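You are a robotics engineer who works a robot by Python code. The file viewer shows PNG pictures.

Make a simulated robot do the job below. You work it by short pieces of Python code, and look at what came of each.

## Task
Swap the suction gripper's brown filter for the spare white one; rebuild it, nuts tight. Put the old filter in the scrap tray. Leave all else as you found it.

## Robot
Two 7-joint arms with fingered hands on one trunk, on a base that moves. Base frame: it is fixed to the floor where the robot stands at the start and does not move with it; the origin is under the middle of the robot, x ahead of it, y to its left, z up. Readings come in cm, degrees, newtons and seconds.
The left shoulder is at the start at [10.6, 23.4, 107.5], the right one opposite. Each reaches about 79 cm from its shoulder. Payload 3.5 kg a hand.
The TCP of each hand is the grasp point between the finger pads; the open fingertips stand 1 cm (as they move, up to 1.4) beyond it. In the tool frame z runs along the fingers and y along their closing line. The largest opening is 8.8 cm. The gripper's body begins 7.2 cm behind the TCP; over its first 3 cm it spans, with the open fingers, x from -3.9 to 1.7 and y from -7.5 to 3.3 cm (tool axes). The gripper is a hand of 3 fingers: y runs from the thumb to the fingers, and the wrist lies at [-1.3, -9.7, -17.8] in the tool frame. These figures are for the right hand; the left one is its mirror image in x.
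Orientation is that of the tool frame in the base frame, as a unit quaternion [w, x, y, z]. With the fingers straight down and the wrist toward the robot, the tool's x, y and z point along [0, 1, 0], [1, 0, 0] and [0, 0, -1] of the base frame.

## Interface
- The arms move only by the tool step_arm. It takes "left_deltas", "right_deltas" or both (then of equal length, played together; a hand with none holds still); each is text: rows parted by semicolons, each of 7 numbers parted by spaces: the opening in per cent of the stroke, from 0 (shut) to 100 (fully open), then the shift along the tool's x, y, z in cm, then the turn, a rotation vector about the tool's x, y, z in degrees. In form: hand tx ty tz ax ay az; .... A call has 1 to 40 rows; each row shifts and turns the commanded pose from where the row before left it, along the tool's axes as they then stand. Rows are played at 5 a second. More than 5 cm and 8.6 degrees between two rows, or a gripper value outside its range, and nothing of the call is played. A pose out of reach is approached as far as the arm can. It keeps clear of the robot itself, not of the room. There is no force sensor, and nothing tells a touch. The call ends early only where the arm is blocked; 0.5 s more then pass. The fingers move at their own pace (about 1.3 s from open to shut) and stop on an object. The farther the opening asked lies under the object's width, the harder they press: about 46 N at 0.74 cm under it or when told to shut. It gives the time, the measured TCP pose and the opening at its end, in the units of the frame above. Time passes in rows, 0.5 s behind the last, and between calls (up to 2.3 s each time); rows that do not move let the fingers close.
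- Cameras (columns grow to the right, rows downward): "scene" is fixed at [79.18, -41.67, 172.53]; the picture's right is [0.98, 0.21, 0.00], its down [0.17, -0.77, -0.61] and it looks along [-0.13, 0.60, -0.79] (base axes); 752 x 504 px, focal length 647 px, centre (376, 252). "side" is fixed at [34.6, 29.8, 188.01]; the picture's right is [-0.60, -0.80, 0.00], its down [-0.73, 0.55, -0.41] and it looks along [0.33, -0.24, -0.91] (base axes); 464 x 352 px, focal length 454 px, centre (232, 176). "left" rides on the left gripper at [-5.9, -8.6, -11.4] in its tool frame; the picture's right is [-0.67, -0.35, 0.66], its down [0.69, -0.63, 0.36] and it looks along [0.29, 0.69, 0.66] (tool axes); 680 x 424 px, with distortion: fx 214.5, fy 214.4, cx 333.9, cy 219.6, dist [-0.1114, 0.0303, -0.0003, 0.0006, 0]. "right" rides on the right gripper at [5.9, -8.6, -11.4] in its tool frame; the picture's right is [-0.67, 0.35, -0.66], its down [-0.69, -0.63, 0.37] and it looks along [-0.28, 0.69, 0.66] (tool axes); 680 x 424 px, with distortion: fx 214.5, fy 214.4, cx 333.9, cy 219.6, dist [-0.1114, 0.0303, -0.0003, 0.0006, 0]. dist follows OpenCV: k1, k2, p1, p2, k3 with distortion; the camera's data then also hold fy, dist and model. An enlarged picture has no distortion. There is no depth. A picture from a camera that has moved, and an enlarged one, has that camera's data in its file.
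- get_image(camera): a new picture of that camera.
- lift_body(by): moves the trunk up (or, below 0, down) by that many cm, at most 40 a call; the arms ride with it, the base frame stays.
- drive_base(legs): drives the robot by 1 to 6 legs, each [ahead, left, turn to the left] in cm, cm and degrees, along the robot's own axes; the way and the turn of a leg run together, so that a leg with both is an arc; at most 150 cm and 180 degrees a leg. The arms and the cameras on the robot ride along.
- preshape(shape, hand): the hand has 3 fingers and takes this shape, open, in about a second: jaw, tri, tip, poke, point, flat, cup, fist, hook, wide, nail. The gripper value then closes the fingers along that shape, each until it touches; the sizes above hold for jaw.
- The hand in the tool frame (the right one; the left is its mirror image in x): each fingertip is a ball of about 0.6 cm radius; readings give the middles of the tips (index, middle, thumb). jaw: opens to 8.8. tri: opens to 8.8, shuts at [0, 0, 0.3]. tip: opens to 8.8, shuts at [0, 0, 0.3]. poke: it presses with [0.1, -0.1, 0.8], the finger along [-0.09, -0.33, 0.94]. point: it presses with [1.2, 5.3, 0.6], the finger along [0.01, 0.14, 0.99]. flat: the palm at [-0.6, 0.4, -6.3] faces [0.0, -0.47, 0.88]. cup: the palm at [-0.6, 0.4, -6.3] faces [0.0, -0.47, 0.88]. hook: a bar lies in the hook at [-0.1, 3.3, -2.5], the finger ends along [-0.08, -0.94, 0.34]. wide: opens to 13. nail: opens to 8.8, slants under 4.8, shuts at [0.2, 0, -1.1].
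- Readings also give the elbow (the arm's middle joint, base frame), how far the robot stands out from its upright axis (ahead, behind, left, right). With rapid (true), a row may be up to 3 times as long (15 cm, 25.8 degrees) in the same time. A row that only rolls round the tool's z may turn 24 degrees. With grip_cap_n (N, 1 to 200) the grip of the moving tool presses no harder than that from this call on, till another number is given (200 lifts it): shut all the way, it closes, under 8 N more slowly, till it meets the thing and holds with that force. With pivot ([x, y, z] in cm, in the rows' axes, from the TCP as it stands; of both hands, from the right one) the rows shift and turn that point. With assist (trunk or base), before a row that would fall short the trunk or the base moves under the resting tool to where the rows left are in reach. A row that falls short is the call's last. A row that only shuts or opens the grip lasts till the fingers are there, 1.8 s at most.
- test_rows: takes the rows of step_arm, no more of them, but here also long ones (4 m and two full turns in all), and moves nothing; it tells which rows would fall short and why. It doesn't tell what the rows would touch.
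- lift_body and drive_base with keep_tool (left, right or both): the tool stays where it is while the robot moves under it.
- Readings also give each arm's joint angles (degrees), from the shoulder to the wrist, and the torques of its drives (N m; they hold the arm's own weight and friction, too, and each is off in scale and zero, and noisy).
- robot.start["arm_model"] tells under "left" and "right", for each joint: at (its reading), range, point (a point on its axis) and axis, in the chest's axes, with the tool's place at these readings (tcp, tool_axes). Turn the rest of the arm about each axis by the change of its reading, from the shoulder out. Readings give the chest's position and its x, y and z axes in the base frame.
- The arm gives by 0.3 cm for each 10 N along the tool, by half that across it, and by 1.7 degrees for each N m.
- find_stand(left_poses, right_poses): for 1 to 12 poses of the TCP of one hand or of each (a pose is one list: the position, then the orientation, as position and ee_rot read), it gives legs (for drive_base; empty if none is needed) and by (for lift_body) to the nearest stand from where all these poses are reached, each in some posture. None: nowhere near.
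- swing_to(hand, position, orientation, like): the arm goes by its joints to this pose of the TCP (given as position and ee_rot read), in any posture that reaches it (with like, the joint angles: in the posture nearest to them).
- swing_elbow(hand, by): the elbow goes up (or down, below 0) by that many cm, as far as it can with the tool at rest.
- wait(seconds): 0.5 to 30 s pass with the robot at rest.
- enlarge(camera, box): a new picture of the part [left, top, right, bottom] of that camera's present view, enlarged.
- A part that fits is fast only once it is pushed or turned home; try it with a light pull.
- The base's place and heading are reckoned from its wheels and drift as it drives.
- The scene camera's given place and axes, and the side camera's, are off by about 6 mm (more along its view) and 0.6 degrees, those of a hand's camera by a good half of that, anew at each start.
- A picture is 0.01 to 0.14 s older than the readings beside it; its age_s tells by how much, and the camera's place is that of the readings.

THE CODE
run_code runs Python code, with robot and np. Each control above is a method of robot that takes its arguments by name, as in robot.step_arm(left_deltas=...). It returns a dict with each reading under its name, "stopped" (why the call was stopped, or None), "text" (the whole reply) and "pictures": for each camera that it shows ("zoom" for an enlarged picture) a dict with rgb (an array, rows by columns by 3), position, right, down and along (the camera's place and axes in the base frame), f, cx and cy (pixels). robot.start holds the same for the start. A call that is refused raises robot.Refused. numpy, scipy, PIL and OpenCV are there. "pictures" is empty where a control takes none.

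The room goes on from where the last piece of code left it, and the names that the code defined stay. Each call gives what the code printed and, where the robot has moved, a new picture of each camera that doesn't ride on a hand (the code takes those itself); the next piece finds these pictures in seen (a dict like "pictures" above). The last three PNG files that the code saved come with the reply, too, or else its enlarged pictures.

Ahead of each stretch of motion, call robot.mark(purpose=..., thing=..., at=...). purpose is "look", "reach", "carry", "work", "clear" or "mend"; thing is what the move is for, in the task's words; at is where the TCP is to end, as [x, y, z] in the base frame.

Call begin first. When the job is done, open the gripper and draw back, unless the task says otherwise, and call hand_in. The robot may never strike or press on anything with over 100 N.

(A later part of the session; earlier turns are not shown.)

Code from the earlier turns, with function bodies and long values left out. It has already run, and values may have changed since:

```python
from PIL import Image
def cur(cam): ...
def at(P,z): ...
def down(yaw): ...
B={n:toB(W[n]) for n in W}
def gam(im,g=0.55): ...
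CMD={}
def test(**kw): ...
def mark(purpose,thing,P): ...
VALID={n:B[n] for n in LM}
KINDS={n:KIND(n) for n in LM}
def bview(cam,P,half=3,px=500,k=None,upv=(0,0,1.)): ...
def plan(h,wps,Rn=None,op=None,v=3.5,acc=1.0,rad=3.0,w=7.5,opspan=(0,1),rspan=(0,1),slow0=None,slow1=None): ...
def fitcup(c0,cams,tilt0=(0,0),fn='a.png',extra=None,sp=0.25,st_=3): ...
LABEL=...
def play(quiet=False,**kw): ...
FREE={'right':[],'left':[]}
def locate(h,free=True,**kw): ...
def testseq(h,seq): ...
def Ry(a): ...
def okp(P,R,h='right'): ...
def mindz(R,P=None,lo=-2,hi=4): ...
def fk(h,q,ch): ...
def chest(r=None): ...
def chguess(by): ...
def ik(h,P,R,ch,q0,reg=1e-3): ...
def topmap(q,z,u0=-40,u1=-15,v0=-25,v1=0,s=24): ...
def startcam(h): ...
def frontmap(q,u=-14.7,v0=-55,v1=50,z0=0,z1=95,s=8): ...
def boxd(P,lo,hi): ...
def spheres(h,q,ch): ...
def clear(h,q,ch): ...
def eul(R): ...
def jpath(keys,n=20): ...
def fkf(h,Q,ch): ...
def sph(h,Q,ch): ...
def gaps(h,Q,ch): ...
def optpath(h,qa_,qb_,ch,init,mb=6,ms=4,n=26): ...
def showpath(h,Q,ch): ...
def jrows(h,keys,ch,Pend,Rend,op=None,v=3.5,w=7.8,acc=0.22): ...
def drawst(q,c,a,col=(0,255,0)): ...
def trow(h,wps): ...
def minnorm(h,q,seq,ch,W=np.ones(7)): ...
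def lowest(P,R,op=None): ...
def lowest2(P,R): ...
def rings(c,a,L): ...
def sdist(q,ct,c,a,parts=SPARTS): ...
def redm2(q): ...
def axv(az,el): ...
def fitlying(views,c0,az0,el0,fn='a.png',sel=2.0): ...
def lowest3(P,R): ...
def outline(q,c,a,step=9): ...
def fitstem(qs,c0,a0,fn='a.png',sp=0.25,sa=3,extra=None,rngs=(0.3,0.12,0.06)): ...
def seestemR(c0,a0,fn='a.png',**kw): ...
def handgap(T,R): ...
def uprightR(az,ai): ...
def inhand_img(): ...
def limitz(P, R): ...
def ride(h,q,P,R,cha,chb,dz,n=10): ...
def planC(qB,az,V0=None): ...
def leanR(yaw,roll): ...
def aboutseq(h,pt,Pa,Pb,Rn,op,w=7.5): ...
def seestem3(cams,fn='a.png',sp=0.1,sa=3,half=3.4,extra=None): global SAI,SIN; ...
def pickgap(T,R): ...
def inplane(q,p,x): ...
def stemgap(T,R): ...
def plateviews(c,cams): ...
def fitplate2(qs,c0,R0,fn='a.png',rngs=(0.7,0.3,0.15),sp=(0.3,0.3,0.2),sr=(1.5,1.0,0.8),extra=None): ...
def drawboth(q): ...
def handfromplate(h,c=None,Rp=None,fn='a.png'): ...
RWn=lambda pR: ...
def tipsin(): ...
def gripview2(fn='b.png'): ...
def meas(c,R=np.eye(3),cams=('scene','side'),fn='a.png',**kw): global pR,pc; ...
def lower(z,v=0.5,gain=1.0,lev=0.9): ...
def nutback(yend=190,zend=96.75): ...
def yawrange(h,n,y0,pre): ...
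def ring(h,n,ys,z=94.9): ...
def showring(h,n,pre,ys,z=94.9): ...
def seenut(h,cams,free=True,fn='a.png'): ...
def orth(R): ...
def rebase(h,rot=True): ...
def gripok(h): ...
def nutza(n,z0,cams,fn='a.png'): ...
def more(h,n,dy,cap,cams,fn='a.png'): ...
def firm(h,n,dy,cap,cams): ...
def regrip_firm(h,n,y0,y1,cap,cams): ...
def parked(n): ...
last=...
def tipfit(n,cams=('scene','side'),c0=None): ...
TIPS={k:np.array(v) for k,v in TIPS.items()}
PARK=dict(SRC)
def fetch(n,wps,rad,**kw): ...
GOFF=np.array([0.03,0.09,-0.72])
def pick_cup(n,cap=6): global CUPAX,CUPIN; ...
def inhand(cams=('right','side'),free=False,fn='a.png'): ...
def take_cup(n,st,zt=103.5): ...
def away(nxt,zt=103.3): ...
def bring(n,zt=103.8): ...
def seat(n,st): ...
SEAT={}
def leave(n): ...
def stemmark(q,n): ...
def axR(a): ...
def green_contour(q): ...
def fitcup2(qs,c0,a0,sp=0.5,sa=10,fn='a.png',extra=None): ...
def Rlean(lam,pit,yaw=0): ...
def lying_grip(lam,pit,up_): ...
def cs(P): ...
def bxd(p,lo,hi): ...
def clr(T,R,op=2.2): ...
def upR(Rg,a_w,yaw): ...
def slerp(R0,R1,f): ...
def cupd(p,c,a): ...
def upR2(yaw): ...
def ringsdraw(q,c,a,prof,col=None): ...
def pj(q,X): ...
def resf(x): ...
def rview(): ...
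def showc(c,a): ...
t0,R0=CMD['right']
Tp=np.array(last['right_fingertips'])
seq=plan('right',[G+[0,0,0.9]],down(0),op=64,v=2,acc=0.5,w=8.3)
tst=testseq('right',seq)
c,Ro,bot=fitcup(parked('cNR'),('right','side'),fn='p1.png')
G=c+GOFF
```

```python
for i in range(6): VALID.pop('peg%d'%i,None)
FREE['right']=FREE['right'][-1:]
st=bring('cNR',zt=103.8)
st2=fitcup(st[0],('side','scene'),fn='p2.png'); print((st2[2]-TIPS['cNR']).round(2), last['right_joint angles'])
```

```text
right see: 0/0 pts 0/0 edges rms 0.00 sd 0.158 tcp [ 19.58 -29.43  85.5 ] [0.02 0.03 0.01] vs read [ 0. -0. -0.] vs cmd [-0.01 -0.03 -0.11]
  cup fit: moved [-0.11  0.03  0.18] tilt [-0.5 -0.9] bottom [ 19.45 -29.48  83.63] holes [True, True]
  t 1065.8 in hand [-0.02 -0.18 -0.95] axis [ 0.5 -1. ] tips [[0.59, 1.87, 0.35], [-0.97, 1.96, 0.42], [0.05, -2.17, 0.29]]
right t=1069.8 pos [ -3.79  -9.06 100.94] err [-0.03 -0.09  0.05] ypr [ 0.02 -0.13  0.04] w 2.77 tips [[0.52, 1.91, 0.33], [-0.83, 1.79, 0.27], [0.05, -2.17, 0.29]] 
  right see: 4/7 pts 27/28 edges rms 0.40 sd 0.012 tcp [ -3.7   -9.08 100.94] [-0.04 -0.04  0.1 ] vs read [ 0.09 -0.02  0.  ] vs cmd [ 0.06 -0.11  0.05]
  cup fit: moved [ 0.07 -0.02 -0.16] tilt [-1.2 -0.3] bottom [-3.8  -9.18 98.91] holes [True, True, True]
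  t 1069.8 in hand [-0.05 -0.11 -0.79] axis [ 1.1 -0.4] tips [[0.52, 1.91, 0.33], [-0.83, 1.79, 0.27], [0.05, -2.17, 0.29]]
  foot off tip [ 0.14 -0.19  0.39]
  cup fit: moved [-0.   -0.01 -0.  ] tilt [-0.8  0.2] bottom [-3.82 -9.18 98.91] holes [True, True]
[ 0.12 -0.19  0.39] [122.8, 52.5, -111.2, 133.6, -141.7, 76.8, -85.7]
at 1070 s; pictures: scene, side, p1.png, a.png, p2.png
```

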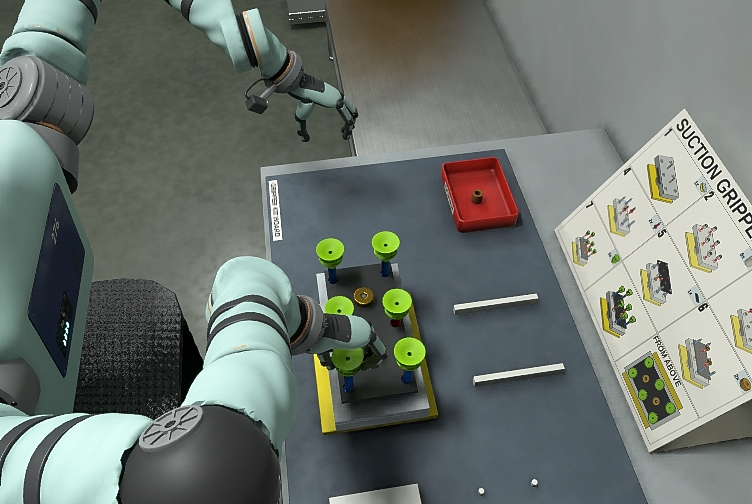

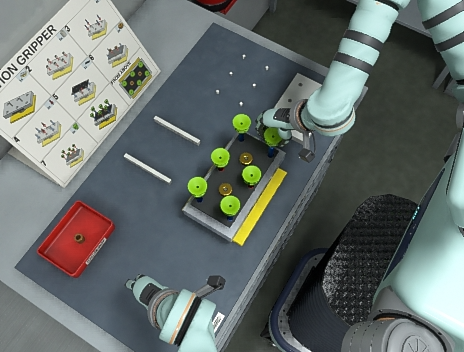

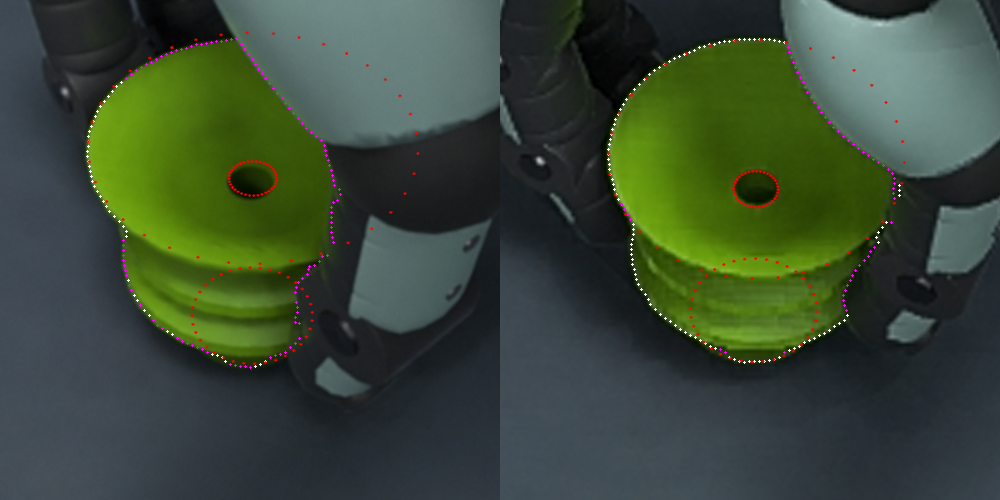

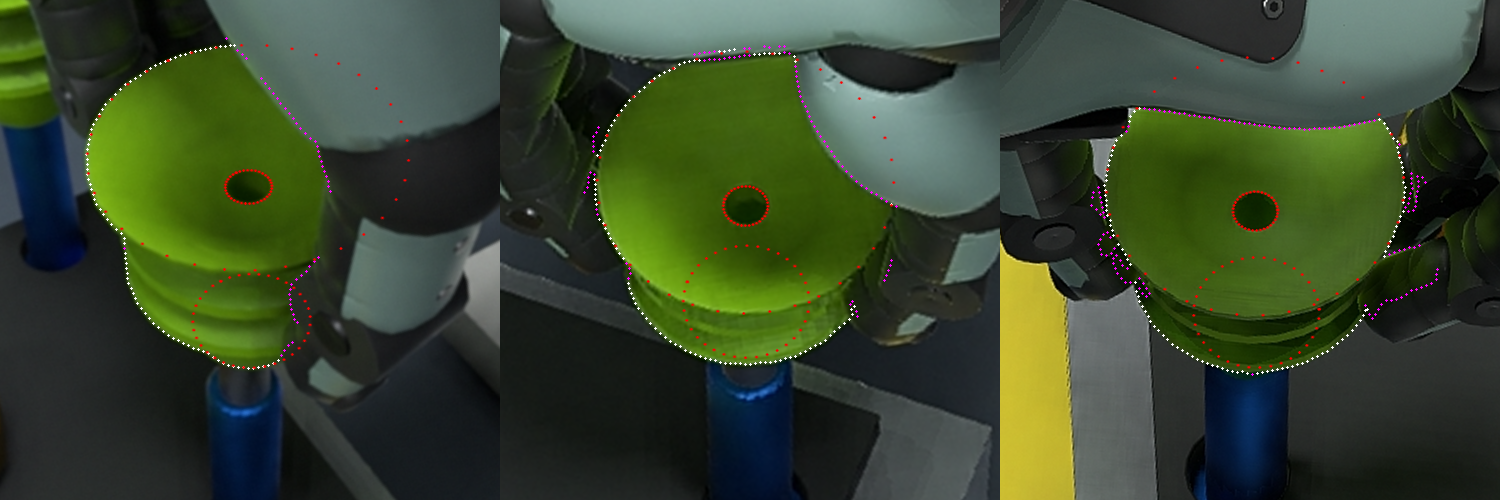

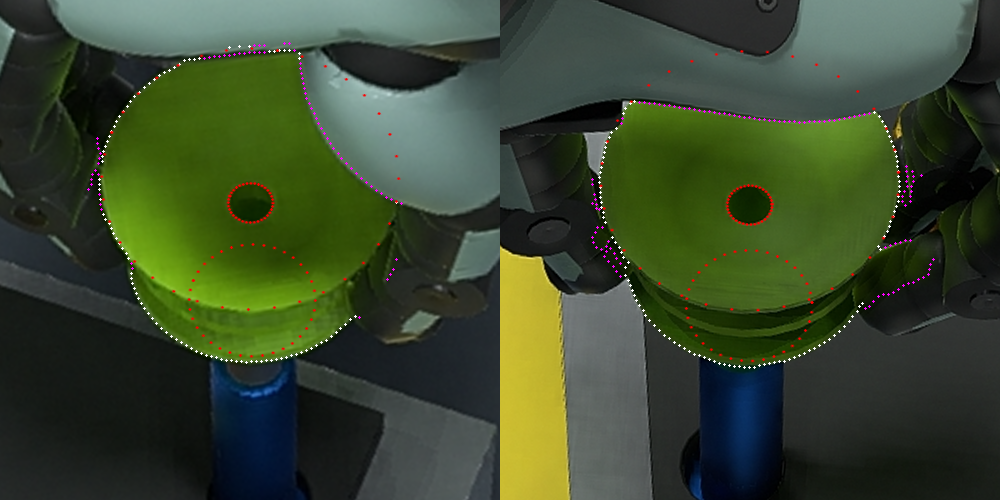

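```python
st=seat('cNR',st)
```

```text
right see: 4/7 pts 28/29 edges rms 0.42 sd 0.012 tcp [ -3.94  -8.93 100.85] [ 0.01 -0.03  0.11] vs read [ 0.02 -0.01  0.06] vs cmd [-0.04 -0.16  0.06]
  cup fit: moved [0. 0. 0.] tilt [-1.1 -0.2] bottom [-4.04 -9.02 98.83] holes [True, False, True]
  t 1070.6 in hand [-0.04 -0.11 -0.8 ] axis [ 1.1 -0.3] tips [[0.52, 1.91, 0.33], [-0.83, 1.79, 0.27], [0.05, -2.17, 0.29]]
  foot off tip [-0.1  -0.03  0.31]
right t=1071.4 pos [-3.73 -8.71 99.85] err [ 0.07  0.03 -0.09] ypr [ 0.02 -0.13  0.04] w 2.77 tips [[0.52, 1.91, 0.33], [-0.83, 1.79, 0.27], [0.05, -2.17, 0.29]] 
  right see: 5/6 pts 29/30 edges rms 0.53 sd 0.009 tcp [-3.85 -8.85 99.9 ] [-0.03  0.    0.1 ] vs read [-0.12 -0.14  0.05] vs cmd [-0.05 -0.11 -0.03]
  cup fit: moved [-0.    0.03  0.  ] tilt [-2.2 -0.3] bottom [-3.94 -8.97 97.88] holes [True, False, True]
  t 1071.4 in hand [-0.01 -0.11 -0.8 ] axis [ 2.2 -0.4] tips [[0.52, 1.91, 0.33], [-0.83, 1.79, 0.27], [0.05, -2.17, 0.29]]
  foot off tip [-0.    0.02 -0.64]
right t=1073.8 pos [-3.78 -8.79 99.66] err [ 0.02 -0.05 -0.26] ypr [ 0.02 -0.04  0.1 ] w 2.49 tips [[0.54, 1.78, 0.29], [-1.06, 1.74, 0.29], [-0.17, -2.11, 0.26]] 
  right see: 4/6 pts 29/30 edges rms 0.46 sd 0.011 tcp [-3.84 -8.85 99.67] [-0.04 -0.02  0.13] vs read [-0.06 -0.07  0.01] vs cmd [-0.04 -0.12 -0.25]
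  cup fit: moved [ 0.05 -0.11 -0.03] tilt [-0.  0.] bottom [-3.9  -8.98 97.61] holes [True, True, True]
  t 1073.8 in hand [-0.12 -0.06 -0.77] axis [ 0.  -0.1] tips [[0.54, 1.78, 0.29], [-1.06, 1.74, 0.29], [-0.17, -2.11, 0.26]]
  after press and pull: hole z 100.43 over seat 0.02 pull 0.25
at 1074 s; pictures: scene, side, p1.png, a.png
```

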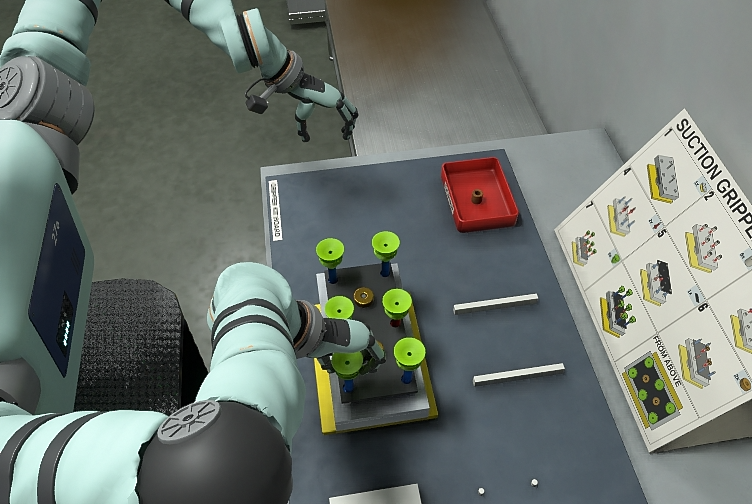

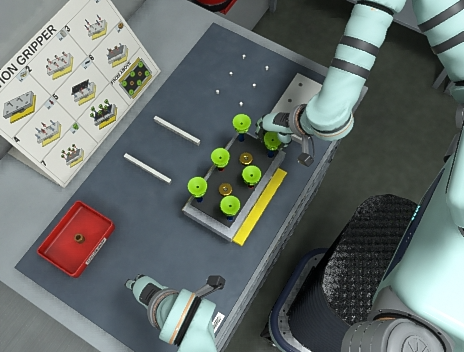

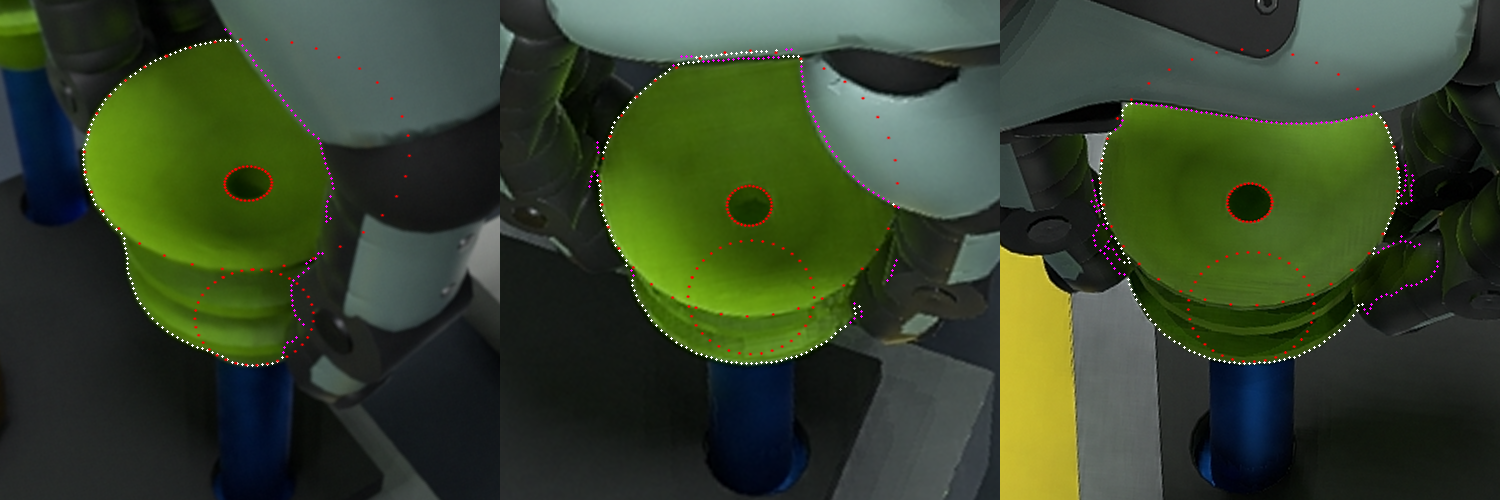

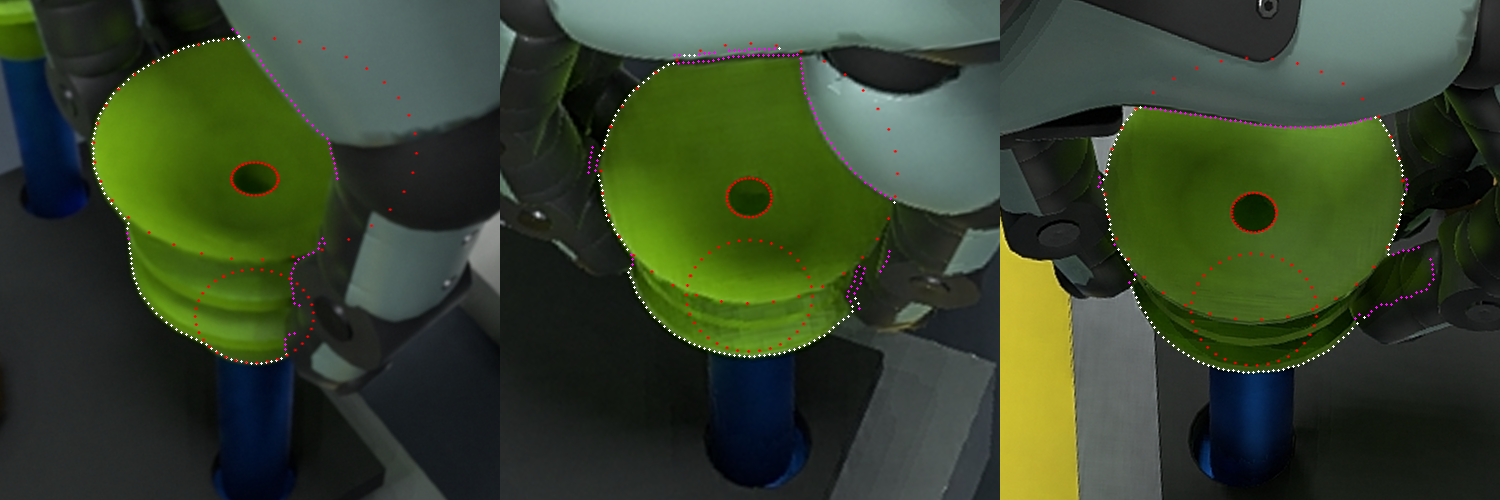

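```python
leave('cNR'); t0=CMD['right'][0].copy(); E=np.array([-2,-31,105.])
seq=plan('right',[at(t0,104.5),E],down(0),op=100,v=3.2,acc=0.7,rad=[2.5],slow0=(1.5,1.0),opspan=(0.3,1)); tst=test(right=seq); assert tst=='ok',tst
mark('clear',LABEL['cNR'],E); play(right=seq); locate('right')
for n in['cFL','cNL','cFM','cNM','cFR','cNR']:
    c,Ro,bot=fitcup(SEAT[n],('side','scene'),fn='p2.png'); print(n,c.round(2),'at start',B[n].round(2))
a=bview('scene',(0,0,94),17,900); b=bview('side',(0,0,94),17,900); Image.fromarray(np.hstack([a['rgb'],b['rgb']])).save('a.png')
a=bview('right',(0,0,94),16,900); b=bview('left',(0,0,94),16,900); Image.fromarray(np.hstack([gam(np.array(a['rgb']),.75),gam(np.array(b['rgb']),.75)])).save('b.png')
```

```text
right see: 4/6 pts 28/29 edges rms 0.44 sd 0.011 tcp [-3.83 -8.82 99.9 ] [-0.03 -0.02  0.1 ] vs read [0.01 0.01 0.  ] vs cmd [-0.03 -0.08 -0.02]
  cup fit: moved [0.02 0.01 0.03] tilt [0. 0.] bottom [-3.92 -8.98 97.62] holes [True, True, True]
  seated cNR [ -3.92  -8.98 100.44]
right t=1078.8 pos [ -2.05 -31.05 104.84] err [-0.05 -0.05 -0.16] ypr [0.02 0.03 0.01] w 8.33 tips [[0.47, 4.85, 0.25], [-0.93, 4.87, 0.43], [-0.12, -5.03, 0.11]] 
  right see: 6/6 pts 27/27 edges rms 0.36 sd 0.015 tcp [ -2.04 -30.97 104.94] [-0.03 -0.04  0.19] vs read [0.01 0.08 0.1 ] vs cmd [-0.04  0.03 -0.06]
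  cup fit: moved [-0.01 -0.02  0.03] tilt [0.  0.2] bottom [ 4.    8.97 97.62] holes [True, True]
cFL [  4.01   8.97 100.44] at start [  4.     9.   100.45]
  cup fit: moved [-0.02 -0.08  0.09] tilt [-0.1  0.1] bottom [-4.03  8.95 97.64] holes [True, True]
cNL [ -4.02   8.95 100.46] at start [ -4.     9.   100.45]
  cup fit: moved [0.   0.01 0.01] tilt [0.2 0.2] bottom [ 4.08 -0.03 95.82] holes [True, True]
cFM [ 4.09 -0.04 98.64] at start [ 4.    0.   98.65]
  cup fit: moved [ 0.   -0.03  0.04] tilt [-0.1  0.1] bottom [-3.93 -0.   95.84] holes [True, True]
cNM [-3.92  0.   98.66] at start [-4.    0.   98.65]
  cup fit: moved [-0.   -0.    0.03] tilt [0.  0.2] bottom [ 4.06 -9.   97.62] holes [True, True]
cFR [  4.07  -9.   100.44] at start [  4.    -9.   100.45]
  cup fit: moved [-0.   -0.01  0.02] tilt [0.3 0. ] bottom [-3.92 -8.98 97.64] holes [True, True]
cNR [ -3.92  -8.99 100.46] at start [ -4.    -9.   100.45]
at 1079 s; pictures: scene, side, p2.png, a.png, b.png
```

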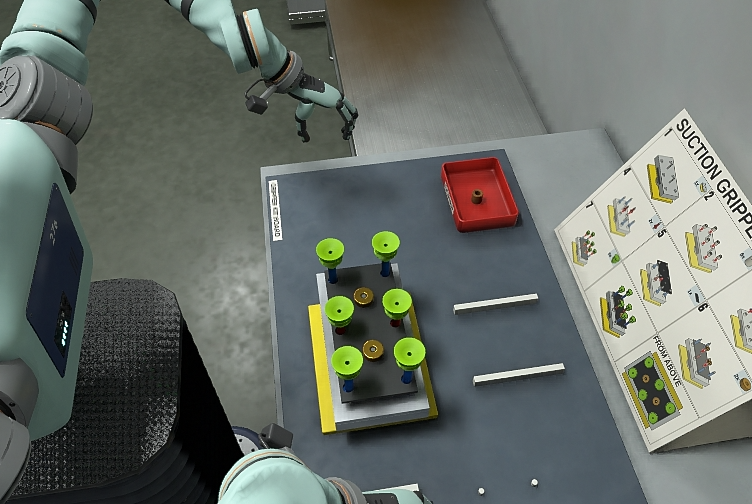

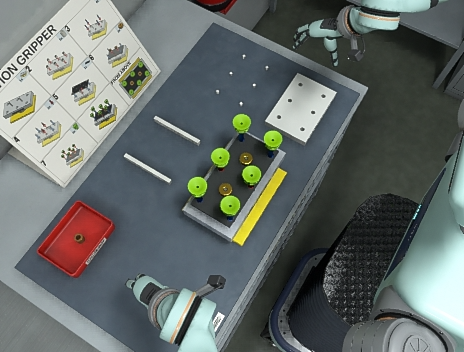

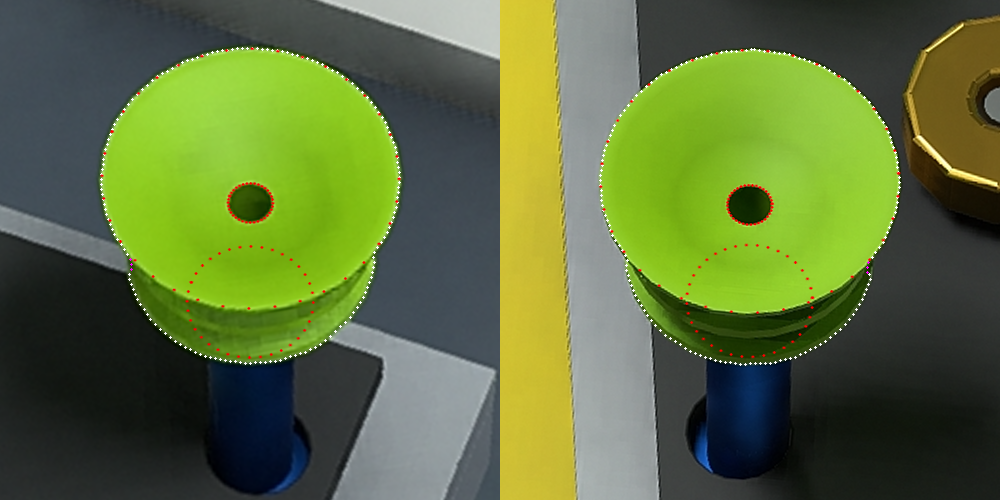

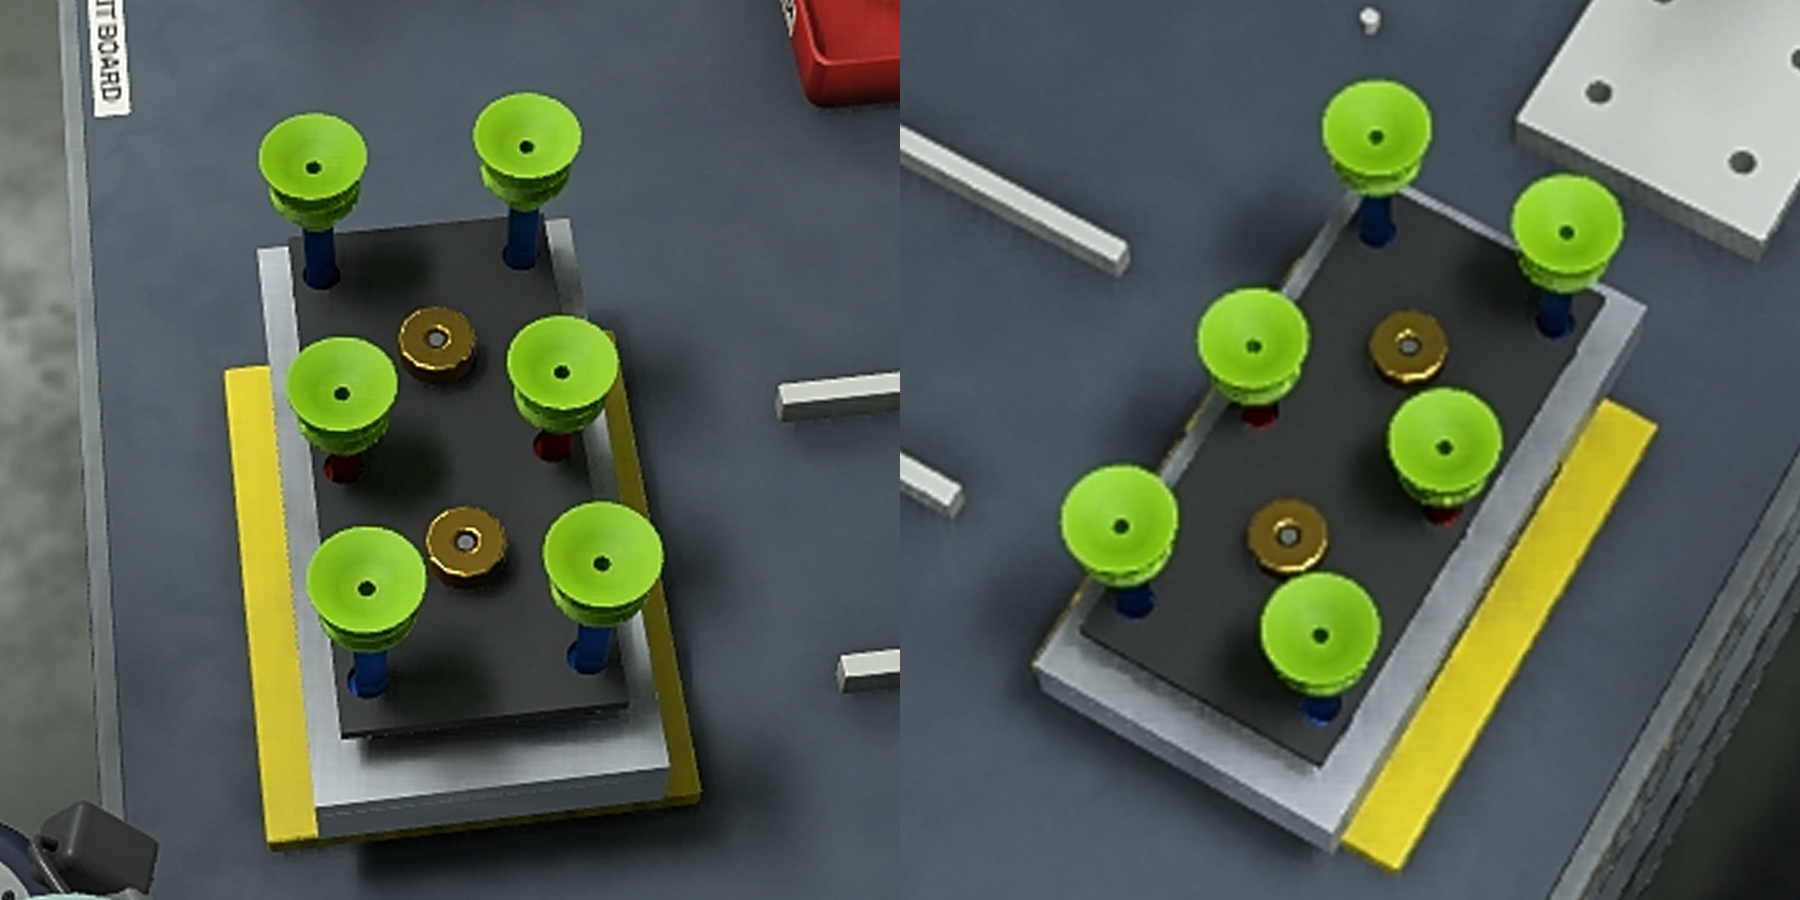

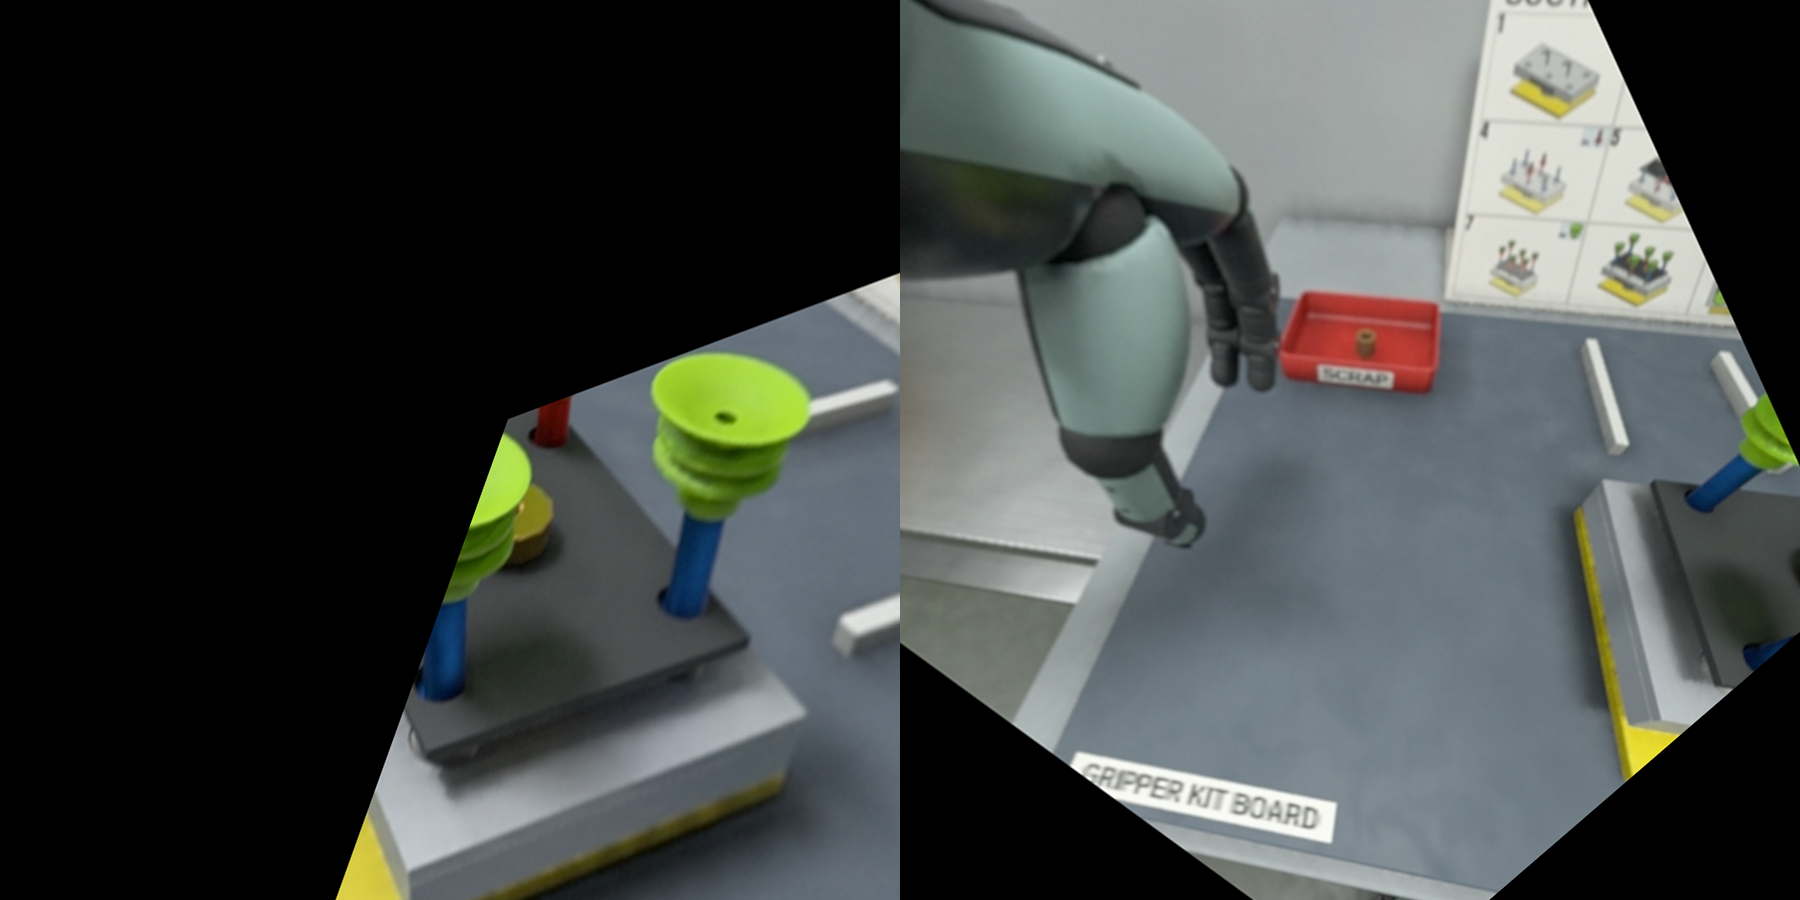

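```python
s0=robot.start['pictures']
row1=np.hstack([np.array(s0['scene']['rgb']),np.array(cur('scene')['rgb'])])
sd=np.hstack([np.array(s0['side']['rgb']),np.array(cur('side')['rgb'])]); sd=np.array(Image.fromarray(sd).resize((1504,int(352*1504/928))))
Image.fromarray(np.vstack([row1,sd])).save('a.png')
```

```text
at 1079 s; pictures: a.png
```

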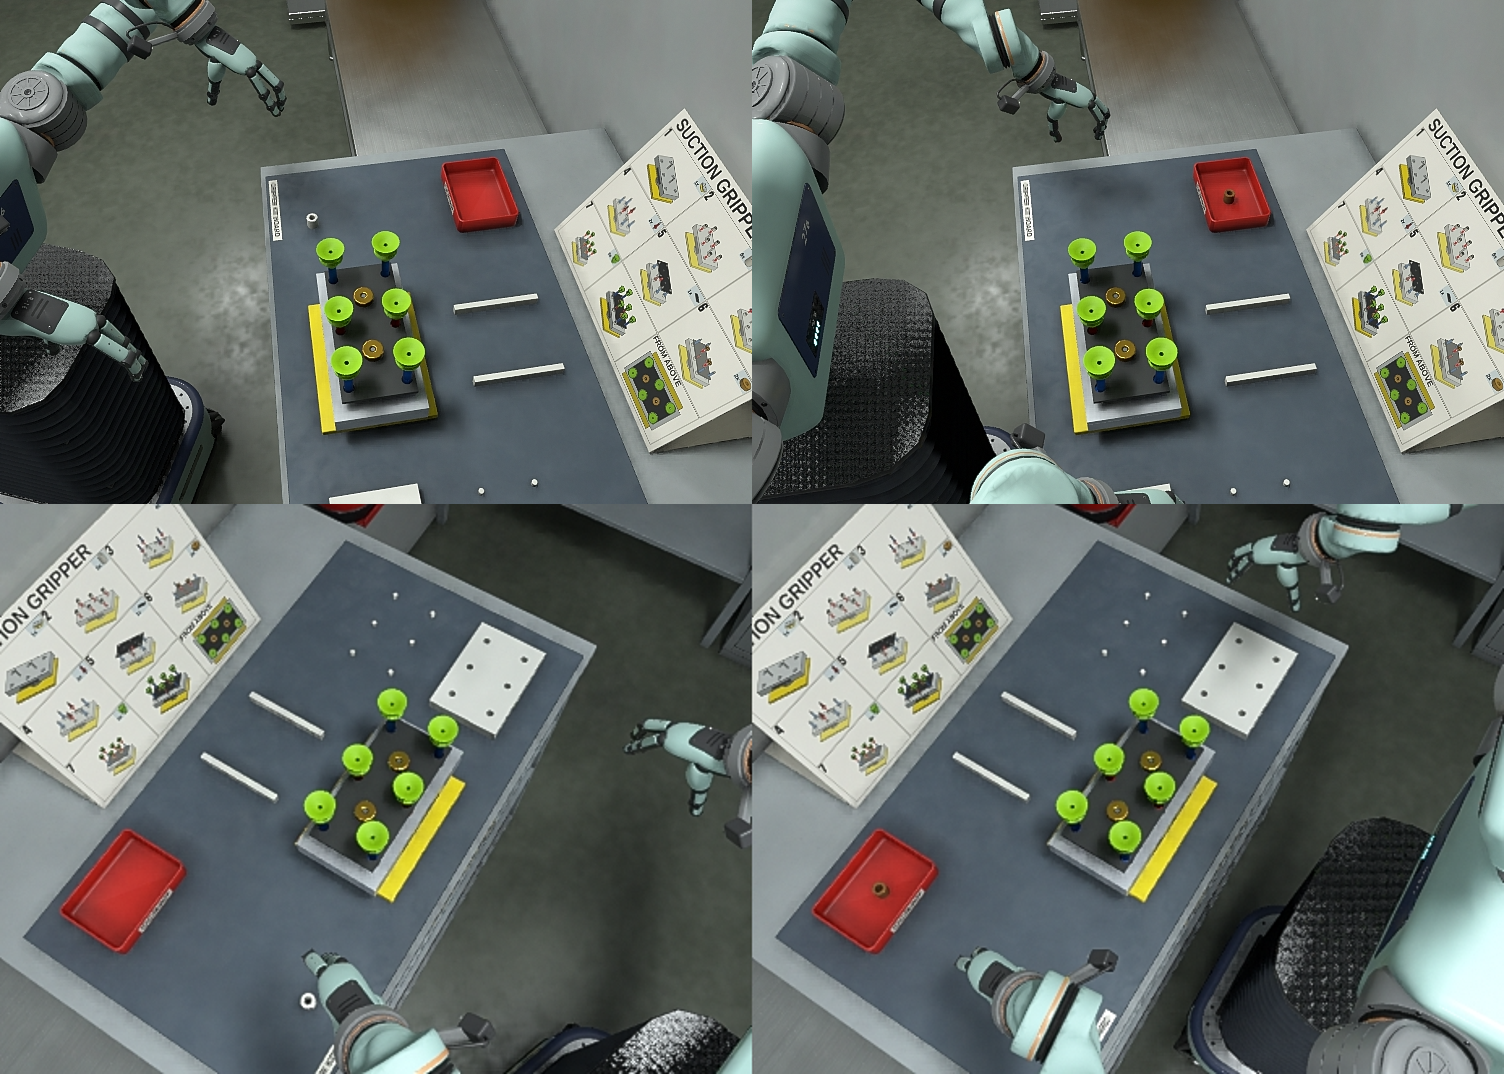

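```python
for n,fn in(('nL','p1.png'),('nR','p2.png')):
    try: print(n,nutza(n,B[n][2],('side','scene'),fn),'start',B[n][2])
    except Exception as e: print(n,'err',e)
```

```text
  nL up -0.048 angle 21.3 inl 219
nL (np.float64(95.02901519907289), 21.3) start 94.87
  nR up -0.012 angle 25.0 inl 303
nR (np.float64(95.06543676795503), 25.0) start 94.87
at 1079 s; pictures: p1.png, p2.png
```

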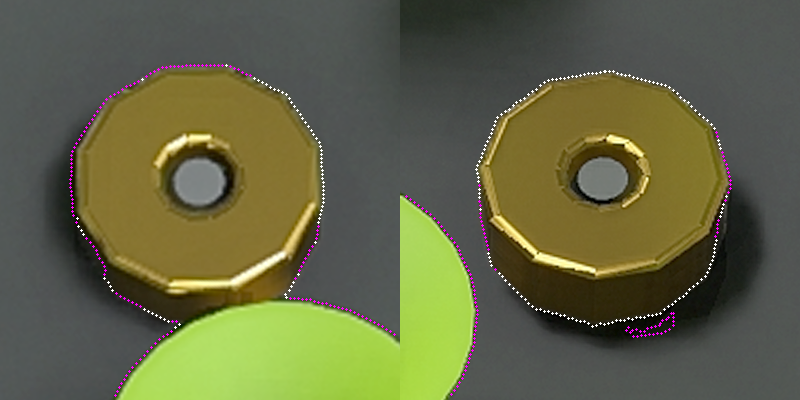

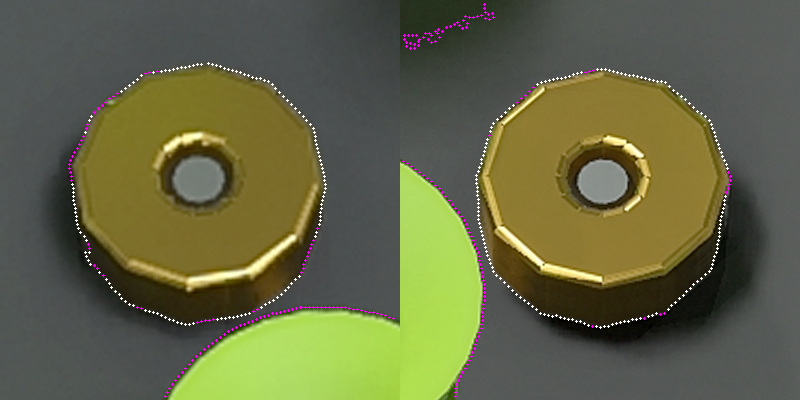

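Request:
hand_in()

```text
Handed in.
```

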